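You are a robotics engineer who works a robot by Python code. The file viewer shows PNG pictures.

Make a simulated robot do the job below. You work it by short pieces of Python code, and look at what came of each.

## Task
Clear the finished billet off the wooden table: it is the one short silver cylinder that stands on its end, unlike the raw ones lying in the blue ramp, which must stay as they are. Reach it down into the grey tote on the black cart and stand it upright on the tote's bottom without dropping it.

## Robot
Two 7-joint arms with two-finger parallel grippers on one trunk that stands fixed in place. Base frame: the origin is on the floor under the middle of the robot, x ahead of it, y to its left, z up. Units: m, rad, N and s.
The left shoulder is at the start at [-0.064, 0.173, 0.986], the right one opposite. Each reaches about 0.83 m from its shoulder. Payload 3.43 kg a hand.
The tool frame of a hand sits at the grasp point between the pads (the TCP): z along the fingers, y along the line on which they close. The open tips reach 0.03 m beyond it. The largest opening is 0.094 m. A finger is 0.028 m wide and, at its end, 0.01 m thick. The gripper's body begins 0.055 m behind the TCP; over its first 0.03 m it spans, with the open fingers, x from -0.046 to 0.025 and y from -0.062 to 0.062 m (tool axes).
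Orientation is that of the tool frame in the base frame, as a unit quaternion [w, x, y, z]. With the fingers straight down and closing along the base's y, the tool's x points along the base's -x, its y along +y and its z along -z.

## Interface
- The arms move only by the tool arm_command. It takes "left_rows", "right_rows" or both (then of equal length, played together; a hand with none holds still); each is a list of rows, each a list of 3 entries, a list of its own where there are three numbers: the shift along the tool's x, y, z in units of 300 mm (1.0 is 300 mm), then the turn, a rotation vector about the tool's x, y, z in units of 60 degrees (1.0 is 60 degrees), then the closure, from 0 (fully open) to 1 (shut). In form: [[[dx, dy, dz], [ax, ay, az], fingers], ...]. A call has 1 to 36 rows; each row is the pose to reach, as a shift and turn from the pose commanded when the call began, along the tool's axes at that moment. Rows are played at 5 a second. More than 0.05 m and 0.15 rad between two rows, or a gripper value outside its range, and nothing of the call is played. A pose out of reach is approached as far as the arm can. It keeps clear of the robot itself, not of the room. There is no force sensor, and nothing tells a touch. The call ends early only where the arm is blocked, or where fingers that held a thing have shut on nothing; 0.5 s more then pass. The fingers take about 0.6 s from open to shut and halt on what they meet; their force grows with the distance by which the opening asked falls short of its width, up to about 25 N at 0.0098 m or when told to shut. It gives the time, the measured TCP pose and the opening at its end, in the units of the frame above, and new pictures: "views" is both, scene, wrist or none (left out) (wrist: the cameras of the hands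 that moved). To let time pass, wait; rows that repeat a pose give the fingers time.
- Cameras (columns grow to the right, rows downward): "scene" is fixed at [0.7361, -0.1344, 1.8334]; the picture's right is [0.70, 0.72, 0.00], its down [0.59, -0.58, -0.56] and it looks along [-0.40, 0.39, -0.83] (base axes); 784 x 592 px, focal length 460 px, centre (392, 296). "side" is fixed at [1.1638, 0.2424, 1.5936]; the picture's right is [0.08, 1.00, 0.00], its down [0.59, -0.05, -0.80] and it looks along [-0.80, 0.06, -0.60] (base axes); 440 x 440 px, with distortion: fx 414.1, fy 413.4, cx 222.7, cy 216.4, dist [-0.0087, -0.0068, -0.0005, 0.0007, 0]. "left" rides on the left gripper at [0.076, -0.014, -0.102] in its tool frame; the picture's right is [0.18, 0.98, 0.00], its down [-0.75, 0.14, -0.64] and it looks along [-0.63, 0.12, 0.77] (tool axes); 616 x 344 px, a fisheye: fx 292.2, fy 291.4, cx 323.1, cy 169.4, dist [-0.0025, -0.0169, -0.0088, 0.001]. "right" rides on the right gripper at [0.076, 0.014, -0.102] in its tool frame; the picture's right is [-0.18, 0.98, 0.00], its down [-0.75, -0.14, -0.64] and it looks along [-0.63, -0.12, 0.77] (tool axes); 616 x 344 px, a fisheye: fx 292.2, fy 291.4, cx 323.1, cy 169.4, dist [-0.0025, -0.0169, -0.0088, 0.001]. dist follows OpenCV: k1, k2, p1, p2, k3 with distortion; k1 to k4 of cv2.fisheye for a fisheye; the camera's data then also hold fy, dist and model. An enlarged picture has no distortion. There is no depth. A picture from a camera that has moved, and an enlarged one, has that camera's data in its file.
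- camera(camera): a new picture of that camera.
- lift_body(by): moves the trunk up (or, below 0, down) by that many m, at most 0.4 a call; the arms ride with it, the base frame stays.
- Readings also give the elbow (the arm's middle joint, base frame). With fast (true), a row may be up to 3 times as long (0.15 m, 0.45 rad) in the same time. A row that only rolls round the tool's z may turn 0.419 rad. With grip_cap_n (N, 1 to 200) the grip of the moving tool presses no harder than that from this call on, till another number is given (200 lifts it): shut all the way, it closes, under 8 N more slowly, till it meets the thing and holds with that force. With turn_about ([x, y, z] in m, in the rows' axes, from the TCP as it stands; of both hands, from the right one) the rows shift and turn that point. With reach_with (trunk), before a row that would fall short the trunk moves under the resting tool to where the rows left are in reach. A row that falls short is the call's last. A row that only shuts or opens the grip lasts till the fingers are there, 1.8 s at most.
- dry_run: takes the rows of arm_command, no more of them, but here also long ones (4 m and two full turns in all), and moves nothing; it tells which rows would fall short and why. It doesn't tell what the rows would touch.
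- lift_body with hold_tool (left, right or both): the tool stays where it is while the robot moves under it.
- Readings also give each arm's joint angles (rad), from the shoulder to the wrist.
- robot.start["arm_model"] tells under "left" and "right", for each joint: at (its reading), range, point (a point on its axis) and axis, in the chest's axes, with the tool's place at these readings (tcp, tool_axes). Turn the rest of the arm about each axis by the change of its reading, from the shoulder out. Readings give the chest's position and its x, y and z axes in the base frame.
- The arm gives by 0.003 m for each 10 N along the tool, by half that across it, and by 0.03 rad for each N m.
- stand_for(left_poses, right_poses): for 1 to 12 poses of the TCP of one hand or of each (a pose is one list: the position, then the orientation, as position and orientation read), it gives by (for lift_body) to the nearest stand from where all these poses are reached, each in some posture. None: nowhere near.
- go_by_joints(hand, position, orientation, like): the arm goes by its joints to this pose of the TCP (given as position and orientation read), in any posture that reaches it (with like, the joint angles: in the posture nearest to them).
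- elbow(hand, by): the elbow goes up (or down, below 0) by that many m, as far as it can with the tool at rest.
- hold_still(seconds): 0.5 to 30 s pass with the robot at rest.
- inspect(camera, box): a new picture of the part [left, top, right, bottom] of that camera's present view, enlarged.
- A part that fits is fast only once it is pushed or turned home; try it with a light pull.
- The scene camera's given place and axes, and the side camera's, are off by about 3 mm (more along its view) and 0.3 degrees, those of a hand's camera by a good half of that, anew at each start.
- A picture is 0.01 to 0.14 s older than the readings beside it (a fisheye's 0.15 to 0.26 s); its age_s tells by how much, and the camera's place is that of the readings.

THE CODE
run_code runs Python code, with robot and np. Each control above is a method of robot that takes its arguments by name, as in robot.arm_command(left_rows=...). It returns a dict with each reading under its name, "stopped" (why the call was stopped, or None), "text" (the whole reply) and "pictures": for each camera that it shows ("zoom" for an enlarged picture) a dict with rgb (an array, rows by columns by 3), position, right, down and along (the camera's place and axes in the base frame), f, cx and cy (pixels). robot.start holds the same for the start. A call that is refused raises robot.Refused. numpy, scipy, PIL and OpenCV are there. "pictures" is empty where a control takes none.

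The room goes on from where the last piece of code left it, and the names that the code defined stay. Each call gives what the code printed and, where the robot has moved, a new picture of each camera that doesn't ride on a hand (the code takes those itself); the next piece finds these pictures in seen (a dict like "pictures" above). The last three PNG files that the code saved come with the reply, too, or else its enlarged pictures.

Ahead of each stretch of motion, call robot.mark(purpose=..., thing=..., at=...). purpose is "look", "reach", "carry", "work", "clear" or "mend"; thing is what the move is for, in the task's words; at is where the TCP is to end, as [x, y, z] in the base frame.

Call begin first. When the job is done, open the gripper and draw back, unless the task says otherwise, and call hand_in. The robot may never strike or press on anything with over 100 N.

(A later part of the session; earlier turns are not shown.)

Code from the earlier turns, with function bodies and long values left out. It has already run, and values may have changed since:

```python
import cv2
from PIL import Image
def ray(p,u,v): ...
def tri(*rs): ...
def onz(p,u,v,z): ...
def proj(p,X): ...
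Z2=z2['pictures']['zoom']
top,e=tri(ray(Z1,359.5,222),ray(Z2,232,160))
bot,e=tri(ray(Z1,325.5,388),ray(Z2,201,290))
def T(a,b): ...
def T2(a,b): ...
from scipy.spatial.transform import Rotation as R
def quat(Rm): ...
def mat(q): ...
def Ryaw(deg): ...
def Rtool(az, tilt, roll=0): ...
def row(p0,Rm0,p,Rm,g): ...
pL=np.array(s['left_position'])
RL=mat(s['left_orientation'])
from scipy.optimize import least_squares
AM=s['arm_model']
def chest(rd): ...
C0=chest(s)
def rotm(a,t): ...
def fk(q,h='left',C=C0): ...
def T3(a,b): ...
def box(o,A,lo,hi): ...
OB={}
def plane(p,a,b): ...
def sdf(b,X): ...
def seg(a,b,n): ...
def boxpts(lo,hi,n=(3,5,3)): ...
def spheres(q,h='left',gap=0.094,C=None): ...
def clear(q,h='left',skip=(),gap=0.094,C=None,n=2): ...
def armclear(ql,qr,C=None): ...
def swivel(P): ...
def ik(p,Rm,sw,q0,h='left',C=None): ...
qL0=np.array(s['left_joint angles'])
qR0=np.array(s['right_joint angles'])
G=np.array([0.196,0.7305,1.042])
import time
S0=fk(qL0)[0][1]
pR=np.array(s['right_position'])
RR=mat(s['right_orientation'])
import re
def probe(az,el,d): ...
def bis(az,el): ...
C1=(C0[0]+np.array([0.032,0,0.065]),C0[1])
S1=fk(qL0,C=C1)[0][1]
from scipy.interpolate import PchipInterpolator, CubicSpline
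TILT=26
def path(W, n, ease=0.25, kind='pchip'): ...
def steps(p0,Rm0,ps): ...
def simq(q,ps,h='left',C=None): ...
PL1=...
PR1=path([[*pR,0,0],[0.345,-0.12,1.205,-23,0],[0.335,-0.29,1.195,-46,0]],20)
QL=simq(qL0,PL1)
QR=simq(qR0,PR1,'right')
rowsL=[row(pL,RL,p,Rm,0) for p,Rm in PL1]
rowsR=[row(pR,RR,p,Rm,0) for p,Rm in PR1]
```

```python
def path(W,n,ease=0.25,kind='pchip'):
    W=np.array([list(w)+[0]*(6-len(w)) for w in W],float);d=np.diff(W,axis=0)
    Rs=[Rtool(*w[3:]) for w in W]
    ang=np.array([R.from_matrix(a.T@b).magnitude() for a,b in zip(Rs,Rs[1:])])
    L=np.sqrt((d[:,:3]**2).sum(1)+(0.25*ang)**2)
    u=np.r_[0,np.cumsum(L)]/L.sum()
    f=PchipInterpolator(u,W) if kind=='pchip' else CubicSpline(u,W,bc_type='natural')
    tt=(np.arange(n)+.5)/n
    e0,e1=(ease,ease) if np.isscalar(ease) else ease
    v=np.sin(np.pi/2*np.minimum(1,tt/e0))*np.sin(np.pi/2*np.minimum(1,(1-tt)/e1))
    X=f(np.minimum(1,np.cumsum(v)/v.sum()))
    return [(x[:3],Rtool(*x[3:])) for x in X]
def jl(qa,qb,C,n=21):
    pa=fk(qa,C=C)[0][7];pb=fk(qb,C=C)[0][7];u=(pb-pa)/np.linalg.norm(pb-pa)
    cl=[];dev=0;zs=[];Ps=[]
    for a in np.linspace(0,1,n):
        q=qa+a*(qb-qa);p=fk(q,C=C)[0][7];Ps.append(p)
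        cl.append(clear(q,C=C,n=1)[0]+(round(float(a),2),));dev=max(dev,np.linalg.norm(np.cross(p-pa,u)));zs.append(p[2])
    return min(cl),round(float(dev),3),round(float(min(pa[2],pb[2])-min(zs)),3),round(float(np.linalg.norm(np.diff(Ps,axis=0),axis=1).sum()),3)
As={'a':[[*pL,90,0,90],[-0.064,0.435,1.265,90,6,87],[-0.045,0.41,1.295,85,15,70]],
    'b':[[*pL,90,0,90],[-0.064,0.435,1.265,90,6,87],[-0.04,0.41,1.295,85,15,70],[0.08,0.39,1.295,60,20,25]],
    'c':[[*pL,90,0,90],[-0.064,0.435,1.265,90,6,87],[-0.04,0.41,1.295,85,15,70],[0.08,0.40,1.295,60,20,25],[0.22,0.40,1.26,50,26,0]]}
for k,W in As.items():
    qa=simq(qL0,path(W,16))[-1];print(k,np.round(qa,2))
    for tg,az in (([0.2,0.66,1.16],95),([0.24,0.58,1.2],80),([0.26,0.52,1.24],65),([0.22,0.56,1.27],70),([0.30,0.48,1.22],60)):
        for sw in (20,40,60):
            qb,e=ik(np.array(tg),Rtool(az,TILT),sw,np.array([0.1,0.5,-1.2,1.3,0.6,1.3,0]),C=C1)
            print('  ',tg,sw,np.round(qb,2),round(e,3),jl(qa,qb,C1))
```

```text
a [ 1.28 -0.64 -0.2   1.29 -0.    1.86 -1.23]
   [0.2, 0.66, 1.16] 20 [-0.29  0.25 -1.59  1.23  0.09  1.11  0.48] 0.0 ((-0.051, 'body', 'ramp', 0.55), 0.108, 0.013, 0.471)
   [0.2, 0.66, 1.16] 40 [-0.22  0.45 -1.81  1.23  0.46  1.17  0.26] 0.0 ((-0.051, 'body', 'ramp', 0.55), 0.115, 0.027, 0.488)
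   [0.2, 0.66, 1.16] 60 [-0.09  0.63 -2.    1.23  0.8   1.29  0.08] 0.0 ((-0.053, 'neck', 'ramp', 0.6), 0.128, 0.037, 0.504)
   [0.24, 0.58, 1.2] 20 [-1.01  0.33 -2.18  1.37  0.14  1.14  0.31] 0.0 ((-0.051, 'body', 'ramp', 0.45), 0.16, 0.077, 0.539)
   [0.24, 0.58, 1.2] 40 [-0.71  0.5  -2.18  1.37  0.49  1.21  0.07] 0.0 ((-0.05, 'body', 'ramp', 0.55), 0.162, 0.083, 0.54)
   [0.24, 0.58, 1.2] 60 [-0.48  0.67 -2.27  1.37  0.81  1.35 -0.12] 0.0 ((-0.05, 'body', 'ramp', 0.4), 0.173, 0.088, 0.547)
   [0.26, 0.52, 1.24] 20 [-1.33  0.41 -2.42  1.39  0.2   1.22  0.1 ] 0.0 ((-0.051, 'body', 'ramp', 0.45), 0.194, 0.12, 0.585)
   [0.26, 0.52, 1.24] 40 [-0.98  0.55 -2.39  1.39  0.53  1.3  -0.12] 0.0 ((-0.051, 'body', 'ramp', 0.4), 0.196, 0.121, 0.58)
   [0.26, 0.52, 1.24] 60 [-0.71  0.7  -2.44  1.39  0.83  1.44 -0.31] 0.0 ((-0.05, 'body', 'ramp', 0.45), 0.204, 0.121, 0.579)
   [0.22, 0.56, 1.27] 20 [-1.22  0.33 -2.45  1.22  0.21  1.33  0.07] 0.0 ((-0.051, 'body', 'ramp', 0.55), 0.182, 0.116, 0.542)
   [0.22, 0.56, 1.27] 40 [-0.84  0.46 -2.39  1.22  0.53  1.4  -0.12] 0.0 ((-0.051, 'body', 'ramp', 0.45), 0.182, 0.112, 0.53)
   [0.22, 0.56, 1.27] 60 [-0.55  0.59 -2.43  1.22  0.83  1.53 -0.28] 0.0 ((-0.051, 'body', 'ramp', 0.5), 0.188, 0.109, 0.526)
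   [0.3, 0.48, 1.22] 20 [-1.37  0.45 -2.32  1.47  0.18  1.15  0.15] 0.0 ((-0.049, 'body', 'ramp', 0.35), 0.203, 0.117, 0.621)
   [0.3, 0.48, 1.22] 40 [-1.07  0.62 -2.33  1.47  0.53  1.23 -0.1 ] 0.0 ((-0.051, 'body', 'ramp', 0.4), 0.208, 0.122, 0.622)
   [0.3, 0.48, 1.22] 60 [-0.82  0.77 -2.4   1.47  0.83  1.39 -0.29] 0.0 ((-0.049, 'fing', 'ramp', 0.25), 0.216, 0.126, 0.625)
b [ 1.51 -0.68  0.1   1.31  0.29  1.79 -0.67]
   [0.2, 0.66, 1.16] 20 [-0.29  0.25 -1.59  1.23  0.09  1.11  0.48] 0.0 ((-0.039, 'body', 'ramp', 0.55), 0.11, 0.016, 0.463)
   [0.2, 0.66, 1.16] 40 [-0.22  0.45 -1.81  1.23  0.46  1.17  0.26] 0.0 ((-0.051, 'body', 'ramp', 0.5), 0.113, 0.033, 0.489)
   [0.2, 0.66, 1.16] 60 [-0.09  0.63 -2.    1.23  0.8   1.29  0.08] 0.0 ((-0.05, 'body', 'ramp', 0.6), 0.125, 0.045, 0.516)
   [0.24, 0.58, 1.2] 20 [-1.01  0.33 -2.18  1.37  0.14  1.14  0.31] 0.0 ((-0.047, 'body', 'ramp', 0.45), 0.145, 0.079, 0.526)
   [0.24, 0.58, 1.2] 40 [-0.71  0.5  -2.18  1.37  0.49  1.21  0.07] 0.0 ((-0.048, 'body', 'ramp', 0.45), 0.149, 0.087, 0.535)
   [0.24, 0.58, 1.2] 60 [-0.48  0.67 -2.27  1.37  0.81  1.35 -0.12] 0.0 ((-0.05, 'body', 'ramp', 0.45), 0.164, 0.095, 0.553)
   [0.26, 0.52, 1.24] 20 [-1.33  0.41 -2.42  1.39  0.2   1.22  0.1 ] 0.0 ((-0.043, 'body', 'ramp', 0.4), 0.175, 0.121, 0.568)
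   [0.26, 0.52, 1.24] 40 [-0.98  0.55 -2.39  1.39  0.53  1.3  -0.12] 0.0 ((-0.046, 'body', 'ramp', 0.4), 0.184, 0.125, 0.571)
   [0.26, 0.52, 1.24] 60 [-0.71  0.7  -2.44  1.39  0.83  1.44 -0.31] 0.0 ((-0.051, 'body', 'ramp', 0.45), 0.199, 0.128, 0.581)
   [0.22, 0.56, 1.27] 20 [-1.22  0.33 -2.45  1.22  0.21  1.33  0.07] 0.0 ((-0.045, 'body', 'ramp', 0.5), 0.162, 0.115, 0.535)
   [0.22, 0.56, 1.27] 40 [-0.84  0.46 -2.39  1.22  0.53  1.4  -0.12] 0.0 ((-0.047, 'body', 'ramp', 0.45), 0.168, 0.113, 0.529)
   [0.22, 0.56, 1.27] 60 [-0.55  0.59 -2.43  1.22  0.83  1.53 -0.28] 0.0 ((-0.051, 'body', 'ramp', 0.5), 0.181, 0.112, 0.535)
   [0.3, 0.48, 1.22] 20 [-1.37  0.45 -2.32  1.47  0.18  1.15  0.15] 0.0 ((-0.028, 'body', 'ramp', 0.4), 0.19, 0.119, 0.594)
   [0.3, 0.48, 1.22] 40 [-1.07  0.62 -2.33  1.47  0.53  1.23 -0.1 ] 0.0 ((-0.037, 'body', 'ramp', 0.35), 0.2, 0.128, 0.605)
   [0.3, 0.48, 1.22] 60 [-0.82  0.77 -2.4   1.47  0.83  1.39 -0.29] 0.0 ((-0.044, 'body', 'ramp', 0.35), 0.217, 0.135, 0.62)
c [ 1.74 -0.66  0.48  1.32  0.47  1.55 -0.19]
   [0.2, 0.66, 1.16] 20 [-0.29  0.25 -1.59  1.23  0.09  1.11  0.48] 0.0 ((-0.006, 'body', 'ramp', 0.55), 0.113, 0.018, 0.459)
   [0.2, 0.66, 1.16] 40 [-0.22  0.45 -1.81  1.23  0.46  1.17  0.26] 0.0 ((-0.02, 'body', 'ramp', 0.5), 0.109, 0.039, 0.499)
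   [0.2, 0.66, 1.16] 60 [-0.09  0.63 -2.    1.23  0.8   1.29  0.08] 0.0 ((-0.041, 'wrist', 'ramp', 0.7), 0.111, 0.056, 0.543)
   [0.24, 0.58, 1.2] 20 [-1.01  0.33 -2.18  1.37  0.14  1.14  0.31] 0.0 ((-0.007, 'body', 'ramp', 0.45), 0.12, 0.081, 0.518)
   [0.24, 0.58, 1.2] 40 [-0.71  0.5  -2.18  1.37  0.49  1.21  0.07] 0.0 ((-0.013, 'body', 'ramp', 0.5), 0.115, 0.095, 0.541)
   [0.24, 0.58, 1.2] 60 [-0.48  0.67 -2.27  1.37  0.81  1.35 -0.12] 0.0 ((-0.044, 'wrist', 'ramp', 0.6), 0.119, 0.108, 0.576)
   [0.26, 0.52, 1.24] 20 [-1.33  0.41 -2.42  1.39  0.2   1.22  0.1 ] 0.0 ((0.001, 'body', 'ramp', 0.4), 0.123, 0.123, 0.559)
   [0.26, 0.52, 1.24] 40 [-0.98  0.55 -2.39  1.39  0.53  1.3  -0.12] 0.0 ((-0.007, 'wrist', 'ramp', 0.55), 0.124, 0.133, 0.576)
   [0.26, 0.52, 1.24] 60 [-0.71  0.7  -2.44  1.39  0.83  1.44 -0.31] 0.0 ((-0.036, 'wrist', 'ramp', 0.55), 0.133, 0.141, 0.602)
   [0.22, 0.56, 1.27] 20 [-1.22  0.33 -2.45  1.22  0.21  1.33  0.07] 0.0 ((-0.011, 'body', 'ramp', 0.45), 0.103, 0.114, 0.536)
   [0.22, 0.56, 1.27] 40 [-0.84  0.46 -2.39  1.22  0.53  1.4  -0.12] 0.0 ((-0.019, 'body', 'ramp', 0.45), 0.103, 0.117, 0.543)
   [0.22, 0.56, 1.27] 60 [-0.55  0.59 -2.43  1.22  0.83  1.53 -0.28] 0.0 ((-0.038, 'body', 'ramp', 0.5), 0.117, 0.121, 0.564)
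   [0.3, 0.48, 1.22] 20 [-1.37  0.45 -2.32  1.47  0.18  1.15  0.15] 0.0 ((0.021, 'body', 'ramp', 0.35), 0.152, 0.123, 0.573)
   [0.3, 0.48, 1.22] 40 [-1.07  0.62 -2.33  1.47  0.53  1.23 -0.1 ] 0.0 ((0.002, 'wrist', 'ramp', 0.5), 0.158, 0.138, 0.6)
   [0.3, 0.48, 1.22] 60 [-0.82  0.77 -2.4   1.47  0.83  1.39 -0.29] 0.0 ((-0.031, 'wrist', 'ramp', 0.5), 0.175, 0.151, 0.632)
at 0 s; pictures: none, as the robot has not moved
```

```python
qa=simq(qL0,path(As['a'],14))[-1]
PG=G-0.10*Rtool(95,TILT)[:,2];print(PG)
qpg,e=ik(PG,Rtool(95,TILT),70,np.array([0.1,0.7,-1.8,1.3,0.9,1.3,0]),C=C1);print(qpg,clear(qpg,C=C1))
def wristfit(q4,Rm,C):
    def f(w): return R.from_matrix(fk(np.r_[q4,w],C=C)[1]@Rm.T).as_rotvec()
    return np.r_[q4,least_squares(f,[0,1.3,0]).x]
res=[]
for q1 in (-0.6,-0.2,0.2):
  for q2 in (-0.2,0,0.2):
    for hd in (0.4,0.6,0.8):
      for q4 in (1.15,1.35):
        qm=wristfit([q1,q2,q1-hd,q4],Rtool(65,TILT),C1)
        a=jl(qa,qm,C1,11);b=jl(qm,qpg,C1,11)
        res.append((min(a[0][0],b[0][0]),np.round(qm,2).tolist(),np.round(fk(qm,C=C1)[0][7],3).tolist(),a,b))
res.sort(key=lambda r:-r[0])
for r in res[:22]: print(r)
```

```text
[0.1998 0.6868 1.1319]
[ 0.0992  0.733  -1.9774  1.1924  1.004   1.3319  0.0076] [(0.083, 'upper', 'ramp'), (0.094, 'elbow', 'ramp')]
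(0.027, [0.2, -0.2, -0.2, 1.15, -0.55, 1.49, 0.54], [0.247, 0.524, 1.296], ((0.027, 'fing', 'ramp', 0.6), 0.062, 0.0, 0.325), ((0.058, 'fing', 'table', 0.7), 0.08, 0.048, 0.332))
(0.011, [0.2, -0.2, -0.4, 1.15, -0.44, 1.41, 0.37], [0.216, 0.571, 1.279], ((0.011, 'fing', 'ramp', 0.7), 0.061, 0.0, 0.325), ((0.065, 'upper', 'ramp', 0.7), 0.058, 0.036, 0.267))
(0.01, [0.2, -0.2, -0.2, 1.35, -0.56, 1.32, 0.64], [0.272, 0.518, 1.242], ((0.01, 'fing', 'ramp', 0.5), 0.073, 0.0, 0.369), ((0.04, 'fing', 'table', 0.6), 0.094, 0.066, 0.329))
(0.007, [0.2, 0.0, -0.2, 1.15, -0.53, 1.33, 0.65], [0.336, 0.526, 1.23], ((0.007, 'fing', 'ramp', 0.5), 0.089, 0.0, 0.443), ((0.034, 'fing', 'table', 0.6), 0.095, 0.069, 0.337))
(-0.002, [0.2, 0.0, -0.2, 1.35, -0.56, 1.16, 0.76], [0.351, 0.517, 1.172], ((-0.002, 'fing', 'ramp', 0.4), 0.1, 0.0, 0.484), ((0.012, 'fing', 'table', 0.5), 0.106, 0.091, 0.347))
(-0.004, [-0.2, 0.0, -0.6, 1.15, -0.53, 1.33, 0.65], [0.336, 0.526, 1.23], ((-0.004, 'fing', 'ramp', 0.5), 0.109, 0.0, 0.468), ((0.064, 'fing', 'table', 0.6), 0.074, 0.039, 0.293))
(-0.005, [-0.2, -0.2, -0.6, 1.15, -0.61, 1.45, 0.52], [0.244, 0.558, 1.274], ((-0.005, 'fing', 'ramp', 0.6), 0.081, 0.0, 0.364), ((0.064, 'upper', 'ramp', 0.0), 0.067, 0.024, 0.261))
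(-0.005, [0.2, 0.2, -0.2, 1.15, -0.53, 1.17, 0.77], [0.412, 0.52, 1.148], ((-0.005, 'fing', 'ramp', 0.4), 0.118, 0.0, 0.56), ((0.006, 'fing', 'table', 0.6), 0.104, 0.098, 0.366))
(-0.008, [0.2, 0.0, -0.4, 1.15, -0.4, 1.25, 0.48], [0.306, 0.574, 1.217], ((-0.008, 'fing', 'ramp', 0.5), 0.087, 0.0, 0.436), ((0.047, 'fing', 'table', 0.6), 0.074, 0.056, 0.269))
(-0.009, [0.2, -0.2, -0.4, 1.35, -0.47, 1.23, 0.47], [0.239, 0.569, 1.224], ((-0.009, 'fing', 'ramp', 0.6), 0.071, 0.0, 0.367), ((0.051, 'fing', 'table', 0.6), 0.075, 0.054, 0.262))
(-0.01, [0.2, 0.0, -0.4, 1.35, -0.43, 1.07, 0.57], [0.318, 0.569, 1.158], ((-0.01, 'fing', 'ramp', 0.4), 0.096, 0.0, 0.475), ((0.023, 'fing', 'table', 0.5), 0.088, 0.079, 0.279))
(-0.011, [-0.2, 0.2, -0.6, 1.15, -0.46, 1.21, 0.78], [0.416, 0.49, 1.169], ((-0.011, 'fing', 'ramp', 0.4), 0.137, 0.0, 0.576), ((0.045, 'fing', 'table', 0.6), 0.076, 0.061, 0.346))
(-0.012, [-0.2, 0.2, -0.6, 1.35, -0.51, 1.03, 0.88], [0.419, 0.481, 1.109], ((-0.012, 'fing', 'ramp', 0.3), 0.145, -0.0, 0.609), ((0.021, 'fing', 'table', 0.6), 0.08, 0.066, 0.356))
(-0.014, [0.2, -0.2, -0.6, 1.15, -0.33, 1.34, 0.2], [0.177, 0.611, 1.265], ((-0.014, 'fing', 'ramp', 0.7), 0.059, 0.0, 0.323), ((0.059, 'body', 'ramp', 0.1), 0.042, 0.024, 0.213))
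(-0.014, [0.2, 0.2, -0.2, 1.35, -0.58, 1.0, 0.89], [0.415, 0.507, 1.09], ((-0.006, 'fing', 'ramp', 0.4), 0.129, 0.0, 0.597), ((-0.014, 'fing', 'table', 0.6), 0.112, 0.084, 0.387))
(-0.016, [-0.2, -0.2, -0.6, 1.35, -0.63, 1.29, 0.64], [0.27, 0.548, 1.22], ((-0.016, 'fing', 'ramp', 0.5), 0.092, 0.0, 0.407), ((0.063, 'fing', 'table', 0.6), 0.074, 0.041, 0.255))
(-0.016, [0.2, 0.2, -0.4, 1.15, -0.37, 1.09, 0.59], [0.382, 0.569, 1.138], ((-0.016, 'fing', 'ramp', 0.4), 0.113, 0.0, 0.548), ((0.017, 'fing', 'table', 0.5), 0.087, 0.084, 0.301))
(-0.017, [0.2, 0.2, -0.4, 1.35, -0.42, 0.91, 0.68], [0.383, 0.561, 1.079], ((-0.017, 'fing', 'ramp', 0.4), 0.122, 0.0, 0.582), ((-0.011, 'fing', 'table', 0.5), 0.096, 0.061, 0.322))
(-0.019, [-0.6, 0.2, -1.0, 1.15, -0.4, 1.27, 0.77], [0.408, 0.463, 1.197], ((-0.019, 'fing', 'ramp', 0.4), 0.156, 0.01, 0.588), ((0.079, 'fing', 'table', 0.7), 0.052, 0.025, 0.334))
(-0.02, [-0.6, 0.0, -1.0, 1.15, -0.53, 1.33, 0.65], [0.336, 0.526, 1.23], ((-0.02, 'fing', 'ramp', 0.4), 0.13, 0.009, 0.499), ((0.072, 'upper', 'ramp', 0.0), 0.049, 0.011, 0.258))
(-0.02, [-0.2, 0.0, -0.6, 1.35, -0.56, 1.16, 0.76], [0.351, 0.517, 1.172], ((-0.02, 'fing', 'ramp', 0.4), 0.118, 0.0, 0.507), ((0.042, 'fing', 'table', 0.6), 0.078, 0.061, 0.298))
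(-0.02, [-0.2, 0.0, -0.8, 1.15, -0.4, 1.25, 0.48], [0.306, 0.574, 1.217], ((-0.02, 'fing', 'ramp', 0.5), 0.107, 0.0, 0.461), ((0.072, 'upper', 'ramp', 0.0), 0.053, 0.026, 0.221))
at 0 s; pictures: none, as the robot has not moved
```

```python
from scipy.optimize import minimize
As['d']=[[*pL,90,0,90],[-0.064,0.432,1.265,90,6,87],[-0.04,0.385,1.295,85,18,65]]
qa=simq(qL0,path(As['d'],14))[-1];print(qa)
def fastclear(q,C,obs=('ramp','table')):
    sp=spheres(q,C=C);X=np.vstack([v[0] for v in sp.values()]);r=np.concatenate([np.full(len(v[0]),v[1]) for v in sp.values()])
    return min((sdf(OB[k],X)-r).min() for k in obs)
def cost(qm,qa,qb,C,want=0.06):
    c=0
    for a,b in ((qa,qm),(qm,qb)):
        qs=[a+t*(b-a) for t in np.linspace(0,1,8)]
        F=[fk(q,C=C) for q in qs];Ps=np.array([f[0][7] for f in F])
        c+=np.linalg.norm(np.diff(Ps,axis=0),axis=1).sum()+0.06*np.linalg.norm(b-a)
        c+=0.15*sum(np.linalg.norm(f[1]-g[1])/1.414 for f,g in zip(F,F[1:]))
        c+=500*sum(max(0,want-fastclear(q,C))**2 for q in qs)
        c+=500*max(0,min(Ps[0,2],Ps[-1,2])-Ps[:,2].min()-0.008)**2
    return c
t0=time.time()
for sw,back in ((60,0.10),(70,0.09)):
    PG=G-back*Rtool(90,TILT)[:,2]
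    qpg,e=ik(PG,Rtool(90,TILT),sw,qpg,C=C1)
    r=minimize(cost,[0.0,-0.35,-0.4,1.1,-0.4,1.5,0.2],args=(qa,qpg,C1),method='BFGS',options=dict(maxiter=25))
    qm=r.x;print(qpg,r.fun,qm,fk(qm,C=C1)[0][7],fk(qm,C=C1)[1][:,2],jl(qa,qm,C1),jl(qm,qpg,C1),time.time()-t0)
```

```text
[ 1.3439 -0.7386 -0.161   1.3759  0.0247  1.8223 -1.1458]
[ 0.0382  0.6402 -1.8936  1.2287  0.8966  1.2428 -0.0574] 0.9579179961656422 [ 0.5539 -0.0892 -0.5811  0.6183  0.0499  1.9147 -0.639 ] [0.1195 0.5539 1.3604] [ 0.1986  0.2378 -0.9508] ((0.06, 'fing', 'ramp', 0.9), 0.045, 0.0, 0.236) ((0.059, 'upper', 'ramp', 0.55), 0.019, 0.007, 0.294) 2.8832192420959473
[ 0.1118  0.7403 -1.9755  1.2344  1.0661  1.3131 -0.1241] 1.03541169909418 [ 0.4036 -0.1866 -0.7135  0.434   0.0165  2.1728 -0.6981] [0.0536 0.4956 1.4119] [ 0.2315  0.2162 -0.9485] ((0.083, 'upper', 'ramp', 1.0), 0.041, 0.0, 0.166) ((0.049, 'fing', 'ramp', 0.2), 0.039, 0.002, 0.399) 5.197525501251221
at 0 s; pictures: none, as the robot has not moved
```

```python
As['e']=[[*pL,90,0,90],[-0.066,0.435,1.262,90,6,87],[-0.048,0.40,1.295,85,17,68]]
PL1=path(As['e'],12);PR1=path([[*pR,0,0],[0.345,-0.12,1.205,-23,0],[0.335,-0.29,1.195,-46,0]],12)
print(steps(pL,RL,PL1),steps(pR,RR,PR1))
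QL=simq(qL0,PL1);QR=simq(qR0,PR1,'right')
rowsL=[row(pL,RL,p,Rm,0) for p,Rm in PL1];rowsR=[row(pR,RR,p,Rm,0) for p,Rm in PR1]
qt,e=ik(np.array([0.58,0.05,1.0]),Rtool(10,TILT),80,np.array([-0.7,1.4,-1.8,0.9,0.9,1.1,0]),C=C1);print(qt,e,armclear(qt,QR[-1],C1))
d=robot.dry_run(left_rows=rowsL,right_rows=rowsR)['text'];print(d)
if 'every row' in d:
    robot.mark(purpose='reach',thing='finished billet',at=[float(v) for v in G])
    rd=robot.arm_command(left_rows=rowsL,right_rows=rowsR,views='wrist')
    print(rd['text'],rd['stopped']);print('pred',QL[-1],QR[-1])
    Image.fromarray(rd['pictures']['left']['rgb']).save('l.png');Image.fromarray(rd['pictures']['right']['rgb']).save('r.png')
```

```text
(np.float64(0.010958673121793258), 0.05153603963154248) (np.float64(0.035428415851654835), 0.08207979304650552)
[-0.936   1.4511 -1.9     1.1627  1.3685  1.2223 -0.1728] 4.278164383871217e-12 (0.138, 'upper', 'upper')
every row is in reach
t: 3.0
left_position: [-0.0488, 0.3991, 1.2936]
left_orientation: [0.035, -0.146, 0.978, 0.145]
left_finger_gap: 0.094
left_joint angles: [1.279, -0.696, -0.195, 1.335, -0.01, 1.827, -1.19]
left_elbow: [-0.0719, 0.1032, 1.3014]
right_position: [0.3377, -0.2907, 1.1939]
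right_orientation: [-0.001, 0.39, 0.921, 0.002]
right_finger_gap: 0.0938
right_joint angles: [-0.578, 0.194, -0.59, 0.911, -0.248, 1.897, 0.677]
right_elbow: [0.0686, -0.2478, 1.2717]
left joints allow a turn about the tool's z of: [2.443, -4.712]
right joints allow a turn about the tool's z of: [2.443, -3.665]
trunk travel left (down, up): [-0.264, 0.072]
chest position: [-0.0933, 0.0007, 0.9918]
chest axes: [[0.9879, 0.0, -0.1552], [0.0, 1.0, 0.0001], [0.1552, -0.0001, 0.9879]] None
pred [ 1.3024 -0.6931 -0.1955  1.3381  0.0049  1.828  -1.2057] [-0.6178  0.1852 -0.6313  0.9326 -0.2499  1.8871  0.6799]
at 3 s; pictures: scene, side, l.png, r.png
```

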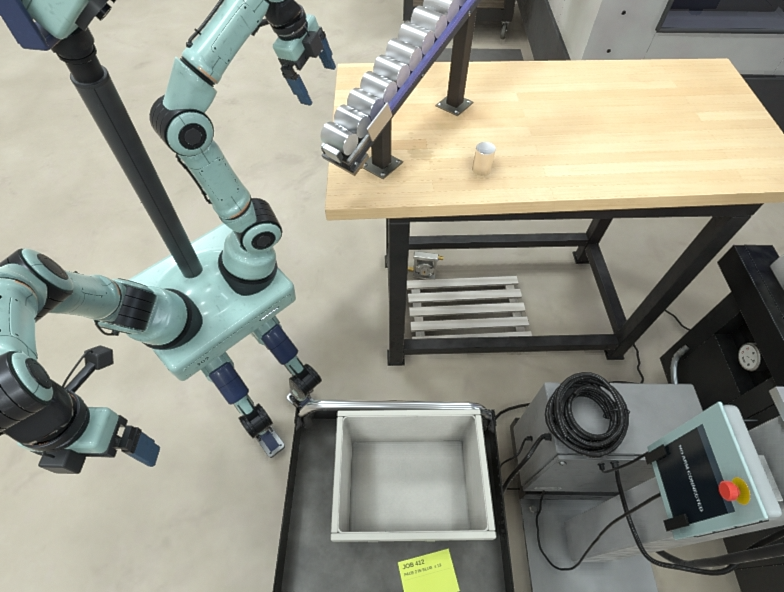

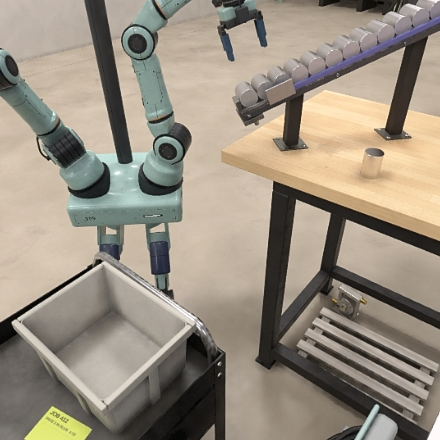

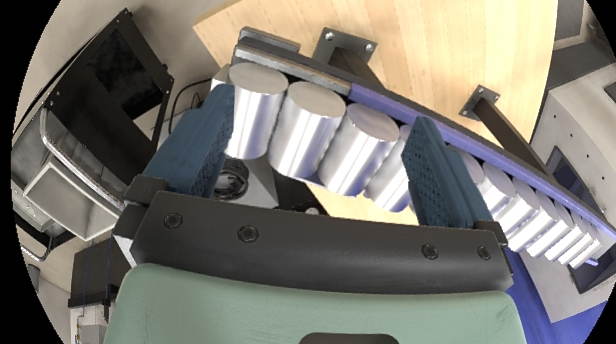

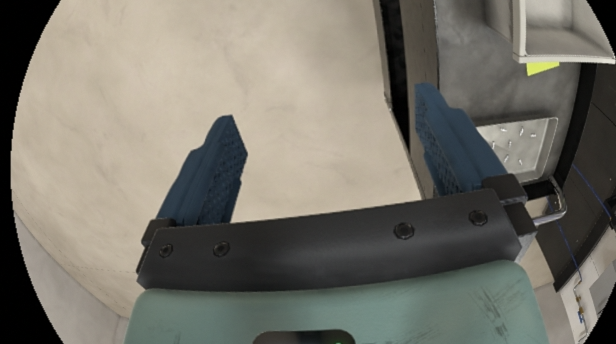

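```python
Zc=robot.inspect(camera='scene',box=[0,330,180,490])['pictures']['zoom']
im=Zc['rgb'].copy()
for k,(X,r) in spheres(np.array(rd['right_joint angles']),'right').items():
    if k in('cam','body','fing','wrist','neck'):
        for x,uv in zip(X,proj(Zc,X)):
            cv2.circle(im,(int(uv[0]),int(uv[1])),max(1,int(r*Zc['f']/((x-Zc['position'])@Zc['along']))),(255,0,0),1)
Image.fromarray(im).save('zc.png')
robot.mark(purpose='reach',thing='finished billet',at=[float(v) for v in G])
rd=robot.lift_body(by=0.065);print(rd['text'],rd['stopped'])
C1=chest(rd);print(fk(rd['left_joint angles'],C=C1)[0])
```

```text
t: 4.5
left_position: [-0.0516, 0.398, 1.3586]
left_orientation: [0.036, -0.147, 0.978, 0.146]
left_finger_gap: 0.094
left_joint angles: [0.801, -0.757, -0.12, 1.358, -0.396, 1.902, -0.874]
left_elbow: [-0.1411, 0.1345, 1.3554]
right_position: [0.3317, -0.2895, 1.2597]
right_orientation: [-0.001, 0.39, 0.921, -0.002]
right_finger_gap: 0.0938
right_joint angles: [-0.412, 0.087, -0.325, 1.148, -0.344, 1.847, 0.77]
right_elbow: [0.0569, -0.2696, 1.353]
trunk travel left (down, up): [-0.329, 0.007]
chest position: [-0.0569, 0.0008, 1.0568]
chest axes: [[0.9969, 0.0, -0.0791], [0.0, 1.0, 0.0], [0.0791, 0.0, 0.9969]] None
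[[-0.0387  0.12    0.9064]
 [-0.027   0.1742  1.0544]
 [-0.0665  0.1535  1.1402]
 [-0.1429  0.1337  1.3546]
 [-0.1269  0.1903  1.4375]
 [-0.0554  0.3391  1.5545]
 [-0.0536  0.3598  1.4876]
 [-0.0499  0.3997  1.3588]]
at 4 s; pictures: scene, side, zc.png
```

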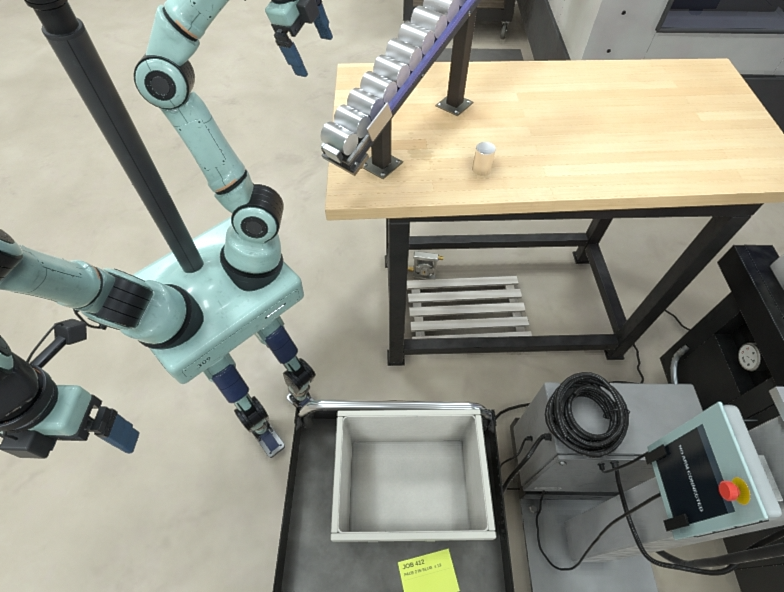

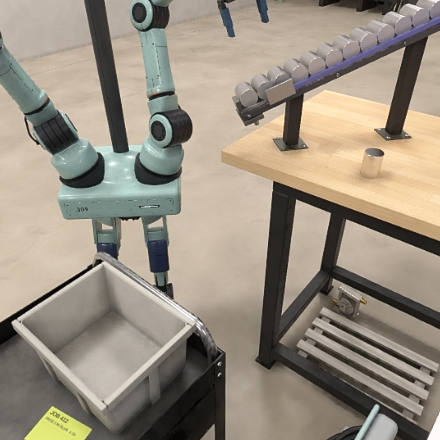

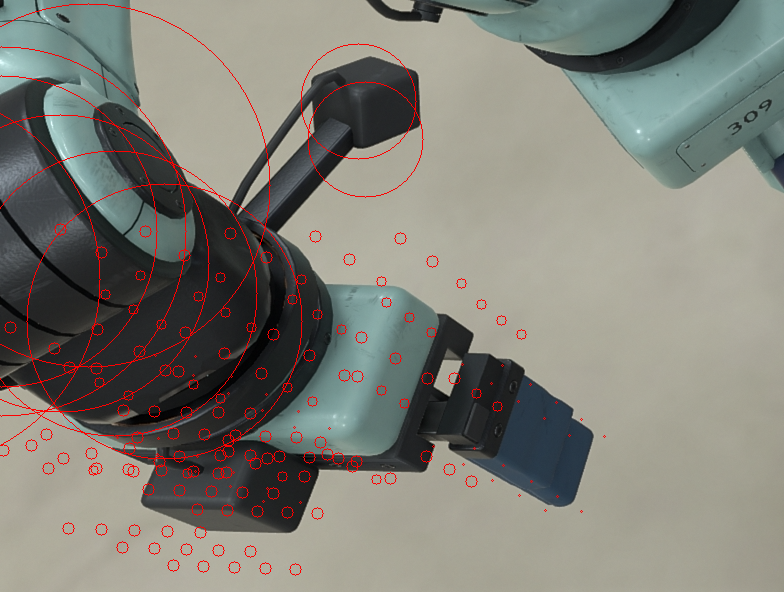

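```python
C0=C1
qa=np.array(rd['left_joint angles']);qR=np.array(rd['right_joint angles'])
AZ=92
RG=Rtool(AZ,TILT);PG=G-0.095*RG[:,2]
qpg,e=ik(PG,RG,62,qpg,C=C1)
r=minimize(cost,[0.45,-0.09,-0.58,0.62,0.05,1.85,-0.6],args=(qa,qpg,C1,0.07),method='L-BFGS-B',bounds=[(-2,2)]*5+[(0,1.9),(-2,2)],options=dict(maxiter=40))
qm=r.x;print(qpg,r.fun,qm,fk(qm,C=C1)[0][7],fk(qm,C=C1)[1][:,2],jl(qa,qm,C1),jl(qm,qpg,C1))
qs=simq(qpg,[(PG+(G-PG)*a,RG) for a in np.linspace(0.2,1,5)],C=C1)
print(qs[-1],swivel(fk(qs[-1],C=C1)[0]),clear(qs[-1],C=C1,n=4))
PLC=np.array([0.640,0.057,0.824]);AZT=10
CW=[[*G,AZ,TILT],[0.202,0.718,1.085,AZ,TILT],[0.30,0.63,1.105,76,TILT],[0.48,0.40,1.09,45,TILT],[0.575,0.17,1.05,19,TILT],[0.608,0.062,1.0,AZT,TILT],[0.632,0.057,0.90,AZT,TILT],[*PLC,AZT,TILT]]
ps=path(CW,32);print(steps(G,RG,ps))
for (p,Rm),q in zip(ps,simq(qs[-1],ps,C=C1)):
    P=fk(q,C=C1)[0];print(p,np.round(q,2),round(swivel(P)),round(np.linalg.norm(P[5]-P[1]),3),clear(q,C=C1,gap=0.051),armclear(q,qR,C1)[0])
```

```text
[ 0.0784  0.738  -1.9097  1.2386  0.9216  1.2446 -0.0406] 1.0027442917008786 [ 0.2347 -0.189  -0.5059  0.7421 -0.3368  1.8991 -0.6201] [0.1012 0.5397 1.3695] [ 0.1894  0.2616 -0.9465] ((0.069, 'fing', 'ramp', 0.8), 0.029, 0.0, 0.217) ((0.063, 'fing', 'ramp', 0.1), 0.048, 0.008, 0.339)
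[ 0.273   0.8282 -1.7113  1.2398  1.0325  1.102  -0.0842] 62.07725790358758 [(0.015, 'fing', 'table'), (0.066, 'upper', 'ramp'), (0.075, 'elbow', 'ramp'), (0.084, 'body', 'table')]
(np.float64(0.046980409314228096), 0.09746714998741758)
[0.1961 0.7296 1.0468] [ 0.27  0.82 -1.72  1.23  1.03  1.11 -0.08] 62 0.547 [(0.02, 'fing', 'table'), (0.066, 'upper', 'ramp')] 0.236
[0.1971 0.7267 1.0614] [ 0.26  0.81 -1.74  1.21  1.01  1.14 -0.07] 62 0.55 [(0.034, 'fing', 'table'), (0.066, 'upper', 'ramp')] 0.236
[0.2003 0.721  1.0807] [ 0.23  0.79 -1.77  1.19  0.99  1.18 -0.05] 63 0.553 [(0.054, 'fing', 'table'), (0.068, 'upper', 'ramp')] 0.236
[0.2074 0.7109 1.0895] [ 0.18  0.78 -1.8   1.21  0.97  1.19 -0.04] 62 0.551 [(0.062, 'fing', 'table'), (0.074, 'upper', 'ramp')] 0.236
[0.2251 0.6943 1.0962] [ 0.1   0.78 -1.83  1.24  0.96  1.19 -0.05] 62 0.547 [(0.069, 'fing', 'table'), (0.085, 'upper', 'ramp')] 0.236
[0.2529 0.6715 1.1016] [ 0.    0.79 -1.86  1.27  0.95  1.18 -0.09] 61 0.542 [(0.074, 'fing', 'table'), (0.098, 'upper', 'ramp')] 0.236
[0.2846 0.6448 1.1046] [-0.1   0.8  -1.88  1.3   0.94  1.17 -0.13] 59 0.536 [(0.077, 'fing', 'table'), (0.111, 'upper', 'ramp')] 0.236
[0.3117 0.6177 1.1049] [-0.2   0.82 -1.9   1.34  0.94  1.16 -0.15] 59 0.53 [(0.078, 'fing', 'table'), (0.124, 'upper', 'ramp')] 0.236
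[0.3375 0.5899 1.1043] [-0.29  0.84 -1.91  1.37  0.94  1.15 -0.17] 58 0.525 [(0.079, 'fing', 'table'), (0.124, 'upper', 'table')] 0.236
[0.3631 0.5612 1.103 ] [-0.36  0.87 -1.92  1.39  0.94  1.14 -0.18] 58 0.522 [(0.094, 'fing', 'table'), (0.124, 'upper', 'table')] 0.236
[0.3883 0.5316 1.1012] [-0.43  0.89 -1.92  1.41  0.95  1.14 -0.19] 58 0.519 [(0.119, 'fing', 'table'), (0.124, 'upper', 'table')] 0.236
[0.4126 0.5012 1.0989] [-0.49  0.92 -1.91  1.41  0.95  1.14 -0.19] 58 0.518 [(0.124, 'upper', 'table'), (0.15, 'fing', 'table')] 0.236
[0.4356 0.4702 1.0964] [-0.55  0.95 -1.9   1.41  0.96  1.13 -0.19] 59 0.518 [(0.124, 'upper', 'table'), (0.157, 'upper', 'ramp')] 0.236
[0.457  0.4385 1.0935] [-0.6   0.98 -1.88  1.41  0.97  1.13 -0.19] 59 0.519 [(0.124, 'upper', 'table'), (0.157, 'upper', 'ramp')] 0.235
[0.4764 0.4064 1.0906] [-0.64  1.01 -1.86  1.4   0.97  1.13 -0.19] 59 0.521 [(0.124, 'upper', 'table'), (0.157, 'upper', 'ramp')] 0.233
[0.4939 0.3735 1.0873] [-0.69  1.03 -1.84  1.39  0.98  1.13 -0.2 ] 59 0.522 [(0.124, 'upper', 'table'), (0.157, 'upper', 'ramp')] 0.229
[0.5101 0.3393 1.0831] [-0.73  1.06 -1.82  1.38  0.99  1.12 -0.2 ] 59 0.524 [(0.124, 'upper', 'table'), (0.157, 'upper', 'ramp')] 0.225
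[0.5253 0.3042 1.078 ] [-0.76  1.08 -1.79  1.36  1.    1.12 -0.2 ] 60 0.527 [(0.124, 'upper', 'table'), (0.138, 'fing', 'handle')] 0.218
[0.5395 0.2686 1.072 ] [-0.79  1.11 -1.76  1.34  1.01  1.12 -0.2 ] 60 0.531 [(0.123, 'fing', 'w1'), (0.124, 'upper', 'table')] 0.209
[0.5529 0.2327 1.0649] [-0.82  1.14 -1.73  1.31  1.03  1.11 -0.2 ] 60 0.536 [(0.108, 'fing', 'w1'), (0.116, 'fing', 'w3')] 0.201
[0.5656 0.1969 1.0568] [-0.83  1.18 -1.7   1.26  1.04  1.11 -0.18] 61 0.542 [(0.099, 'fing', 'w1'), (0.109, 'fing', 'handle')] 0.194
[0.5778 0.1611 1.0477] [-0.84  1.21 -1.67  1.21  1.05  1.11 -0.16] 61 0.55 [(0.09, 'fing', 'w1'), (0.1, 'fing', 'handle')] 0.189
[0.589  0.1173 1.0351] [-0.85  1.26 -1.64  1.15  1.06  1.11 -0.13] 62 0.56 [(0.077, 'fing', 'w1'), (0.092, 'fing', 'handle')] 0.182
[0.5994 0.0776 1.0181] [-0.85  1.31 -1.61  1.07  1.08  1.11 -0.1 ] 63 0.57 [(0.074, 'fing', 'w1'), (0.095, 'fing', 'handle')] 0.178
[0.6096 0.0614 0.996 ] [-0.82  1.35 -1.58  1.01  1.1   1.09 -0.07] 64 0.577 [(0.073, 'fing', 'w1'), (0.08, 'fing', 'w2')] 0.181
[0.6201 0.0586 0.9604] [-0.77  1.4  -1.55  0.98  1.12  1.04 -0.06] 64 0.581 [(0.055, 'fing', 'w2'), (0.067, 'fing', 'w3')] 0.186
[0.6287 0.0572 0.9198] [-0.73  1.46 -1.52  0.94  1.15  0.99 -0.05] 64 0.585 [(0.044, 'body', 'w1'), (0.046, 'fing', 'w2')] 0.186
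[0.6339 0.057  0.8867] [-0.69  1.51 -1.5   0.91  1.17  0.94 -0.04] 64 0.588 [(0.032, 'body', 'w1'), (0.037, 'cam', 'w1')] 0.185
[0.6371 0.057  0.8602] [-0.66  1.55 -1.48  0.89  1.19  0.91 -0.03] 64 0.591 [(0.028, 'body', 'w1'), (0.033, 'cam', 'w1')] 0.185
[0.6389 0.057  0.8404] [-0.63  1.58 -1.47  0.86  1.2   0.88 -0.02] 65 0.593 [(0.026, 'body', 'w1'), (0.033, 'body', 'w2')] 0.186
[0.6398 0.057  0.8281] [-0.62  1.6  -1.47  0.84  1.2   0.87 -0.01] 65 0.595 [(0.023, 'body', 'w1'), (0.033, 'body', 'w2')] 0.186
[0.64  0.057 0.824] [-0.61  1.61 -1.47  0.84  1.2   0.86 -0.01] 65 0.595 [(0.023, 'body', 'w1'), (0.032, 'body', 'w2')] 0.186
at 4 s; pictures: none, as the robot has not moved
```

```python
Pm,Rm_,_=fk(qm,C=C1)
robot.mark(purpose='reach',thing='finished billet',at=[float(v) for v in G])
rd=robot.go_by_joints(hand='left',position=[float(v) for v in Pm[7]],orientation=[float(v) for v in quat(Rm_)],like=[float(v) for v in qm])
print(rd['text'],rd['stopped'])
qn=np.array(rd['left_joint angles']);C1=C0=chest(rd)
if rd['stopped'] is None and np.abs(qn-qm).max()<0.08:
    rd=robot.go_by_joints(hand='left',position=[float(v) for v in PG],orientation=[float(v) for v in quat(RG)],like=[float(v) for v in qpg])
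    print(rd['text'],rd['stopped'])
W1=robot.camera(camera='left')['pictures']['left'];Image.fromarray(W1['rgb']).save('l.png')
```

```text
t: 6.3
left_position: [0.1005, 0.5379, 1.3708]
left_orientation: [0.118, -0.197, 0.967, 0.111]
left_finger_gap: 0.094
left_joint angles: [0.241, -0.19, -0.504, 0.747, -0.339, 1.897, -0.623]
left_elbow: [-0.0384, 0.2912, 1.3601]
right_position: [0.3348, -0.2899, 1.2611]
right_orientation: [-0.001, 0.39, 0.921, -0.002]
right_finger_gap: 0.0938
right_joint angles: [-0.412, 0.087, -0.325, 1.15, -0.344, 1.845, 0.77]
right_elbow: [0.0608, -0.2695, 1.3529]
trunk travel left (down, up): [-0.329, 0.007]
chest position: [-0.0554, -0.0014, 1.0578]
chest axes: [[0.9969, -0.0001, -0.0793], [0.0001, 1.0, 0.0], [0.0793, 0.0, 0.9969]] None
t: 9.3
left_position: [0.1982, 0.6893, 1.1285]
left_orientation: [-0.157, 0.701, -0.677, -0.16]
left_finger_gap: 0.094
left_joint angles: [0.063, 0.695, -1.857, 1.239, 0.852, 1.208, -0.012]
left_elbow: [0.1877, 0.3047, 1.2628]
right_position: [0.3351, -0.2899, 1.2613]
right_orientation: [-0.001, 0.39, 0.921, -0.002]
right_finger_gap: 0.0938
right_joint angles: [-0.412, 0.087, -0.325, 1.147, -0.344, 1.847, 0.77]
right_elbow: [0.0608, -0.2688, 1.3509]
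trunk travel left (down, up): [-0.329, 0.007]
chest position: [-0.0554, -0.0015, 1.0577]
chest axes: [[0.9968, 0.0, -0.0798], [0.0, 1.0, 0.0001], [0.0798, -0.0001, 0.9968]] None
at 9 s; pictures: scene, side, l.png
```

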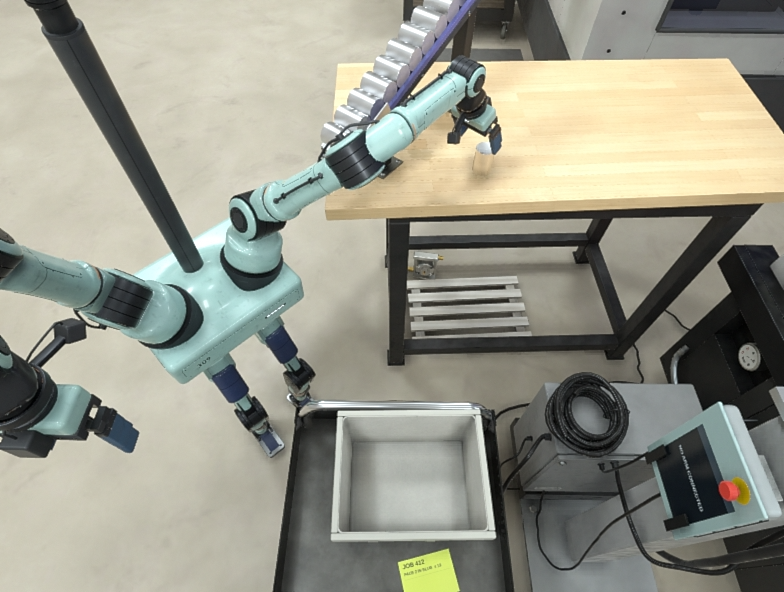

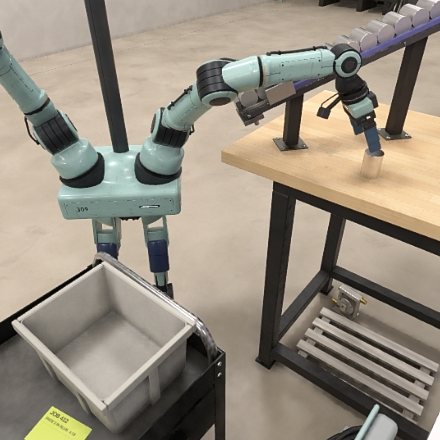

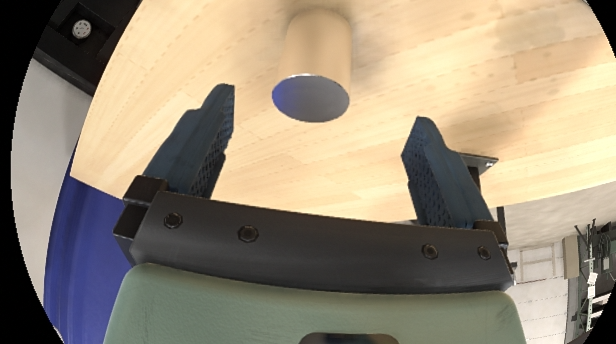

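```python
Zw=robot.inspect(camera='left',box=[220,0,420,135])['pictures']['zoom']
def circ(c,r,n=48):
    a=np.linspace(0,2*np.pi,n,endpoint=False);return np.array(c)+r*np.stack([np.cos(a),np.sin(a),0*a],1)
def draw(p,sets,name,sc=2):
    im=cv2.resize(p['rgb'],None,fx=sc,fy=sc,interpolation=cv2.INTER_CUBIC)
    for X,col in sets:
        for u,v in proj(p,X): cv2.circle(im,(int(round((u+.5)*sc-.5)),int(round((v+.5)*sc-.5))),2,col,-1)
    Image.fromarray(im).save(name)
draw(Zw,[(circ(top,0.0254),(255,0,0)),(circ(bot,0.0254),(0,160,0))],'zw.png')
pL=np.array(rd['left_position']);RL=mat(rd['left_orientation'])
tips=pL+np.array([[x,y,0.03] for x in(-.014,0,.014) for y in(-.057,-.047,.047,.057)])@RL.T
Za=robot.inspect(camera='scene',box=[425,95,535,180])['pictures']['zoom'];Zb=robot.inspect(camera='side',box=[320,95,410,185])['pictures']['zoom']
draw(Za,[(tips,(255,0,0))],'za.png',1);draw(Zb,[(tips,(255,0,0))],'zb.png',2)
print(Zw['position'],(Zw['position']-pL)@RL)
```

```text
[0.2166 0.5755 1.1853] [ 0.0781 -0.0147 -0.101 ]
at 9 s; pictures: zw.png, za.png, zb.png
```

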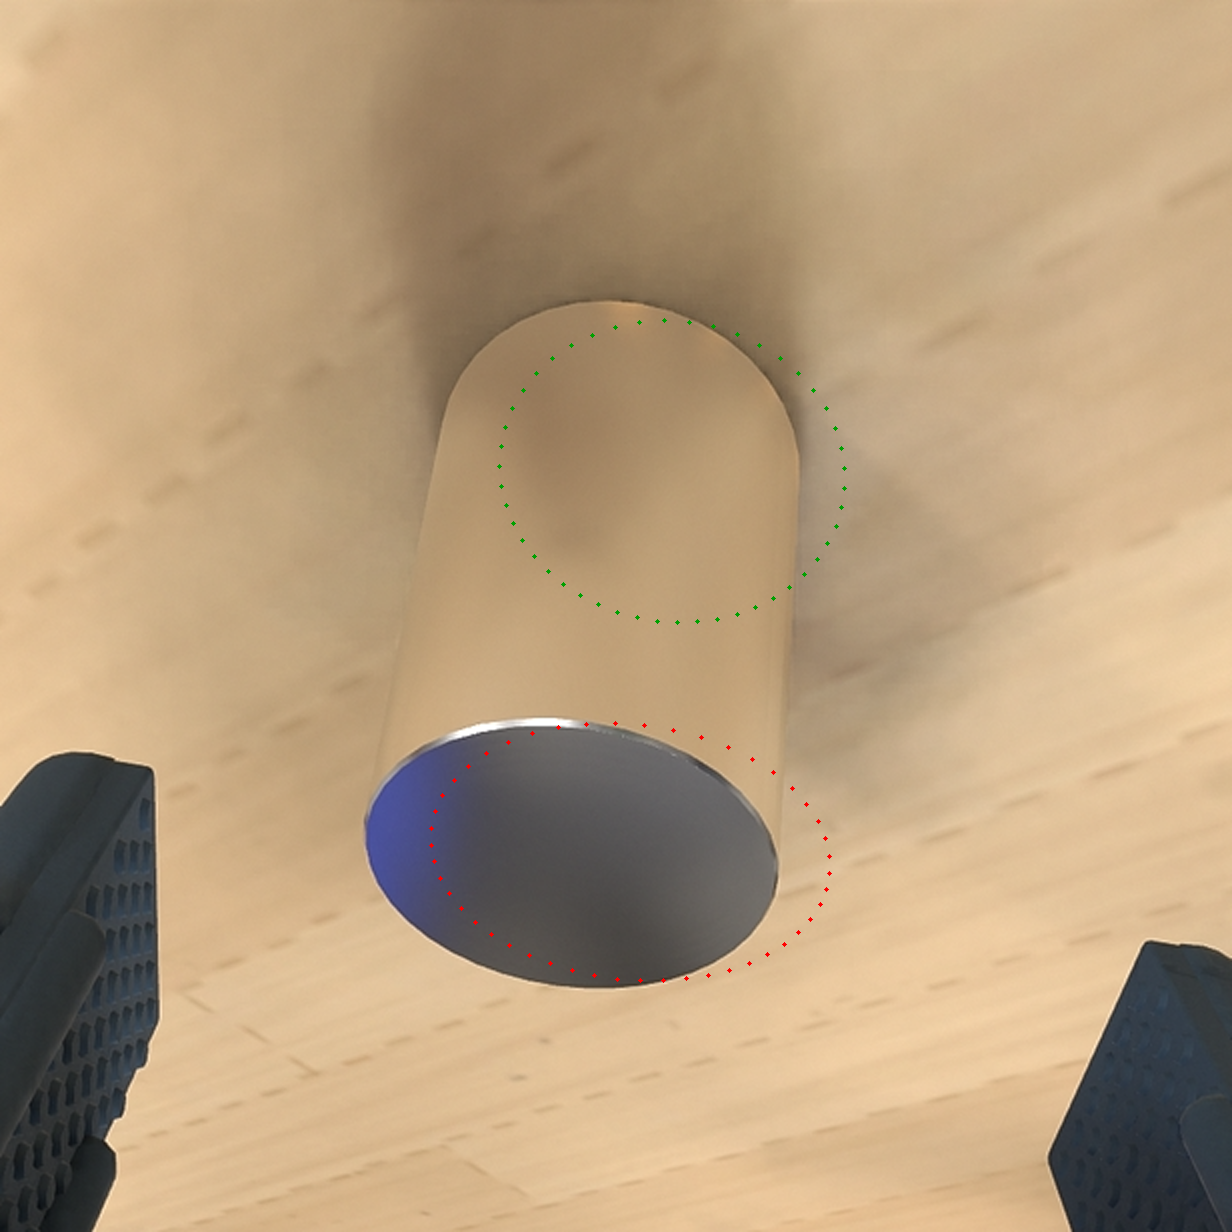

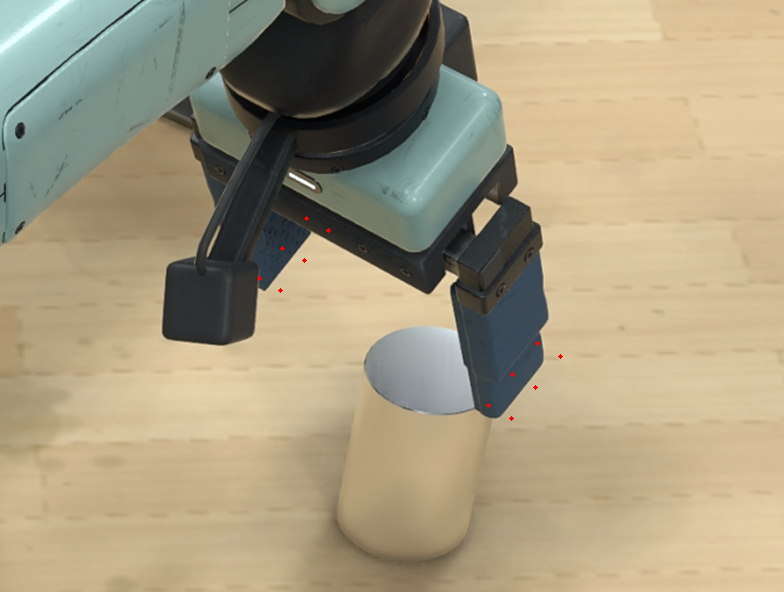

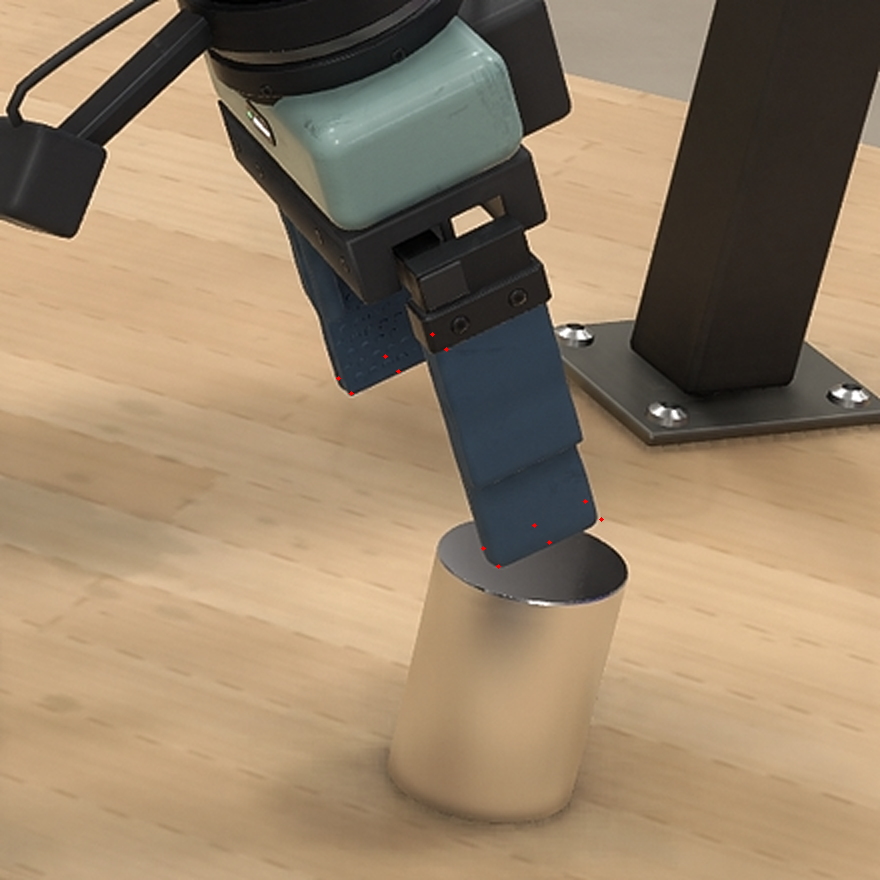

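```python
h=lambda u,v:((u+.5)/2-.5,(v+.5)/2-.5)
X,e=tri(ray(Za,519,389),ray(Zb,*h(548,543)));Xt=pL+RL@np.array([0,-.057,.03]);print(X,e,Xt,Xt-X,'billet top corrected',top+Xt-X)
tp=[(365,832),(778,872),(545,717),(600,988),(420,748),(700,755),(430,931),(720,956)]
bp=[(610,300),(500,332),(450,398),(720,335),(785,408)]
def fitb(p,tp,bp,x0,r=0.0254):
    def f(x):
        return [np.linalg.norm(onz(p,*h(*a),x[2])[:2]-x[:2])-r for a in tp]+[np.linalg.norm(onz(p,*h(*a),x[3])[:2]-x[:2])-r for a in bp]
    o=least_squares(f,x0);return o.x,np.abs(o.fun).max()
print(fitb(Zw,tp,bp,[.2,.73,1.063,.993]))
print(tri(ray(Zw,*h(572,858)),ray(Z2,232,160)))
for uv,y in (((155,765),-.047),((1146,941),.047)):
    o,d=ray(Zw,*h(*uv));Xt=pL+RL@np.array([.014,y,.03]);c=o+d*((Xt-o)@d);print('tip seen in tool frame',(c-pL)@RL)
```

```text
[0.2471 0.7072 1.0964] [0.0011949634174387449, 0.0011949634174384374] [0.2548 0.7043 1.1017] [ 0.0077 -0.0029  0.0054] billet top corrected [0.2037 0.7273 1.0688]
(array([0.2036, 0.7257, 1.0688, 0.9998]), np.float64(0.0007413549957122068))
(array([0.2037, 0.7265, 1.0678]), [0.0008193197874614467, 0.0008193197874613301])
tip seen in tool frame [ 0.0158 -0.0471  0.0308]
tip seen in tool frame [0.0156 0.0481 0.0302]
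at 9 s; pictures: none, as the robot has not moved
```

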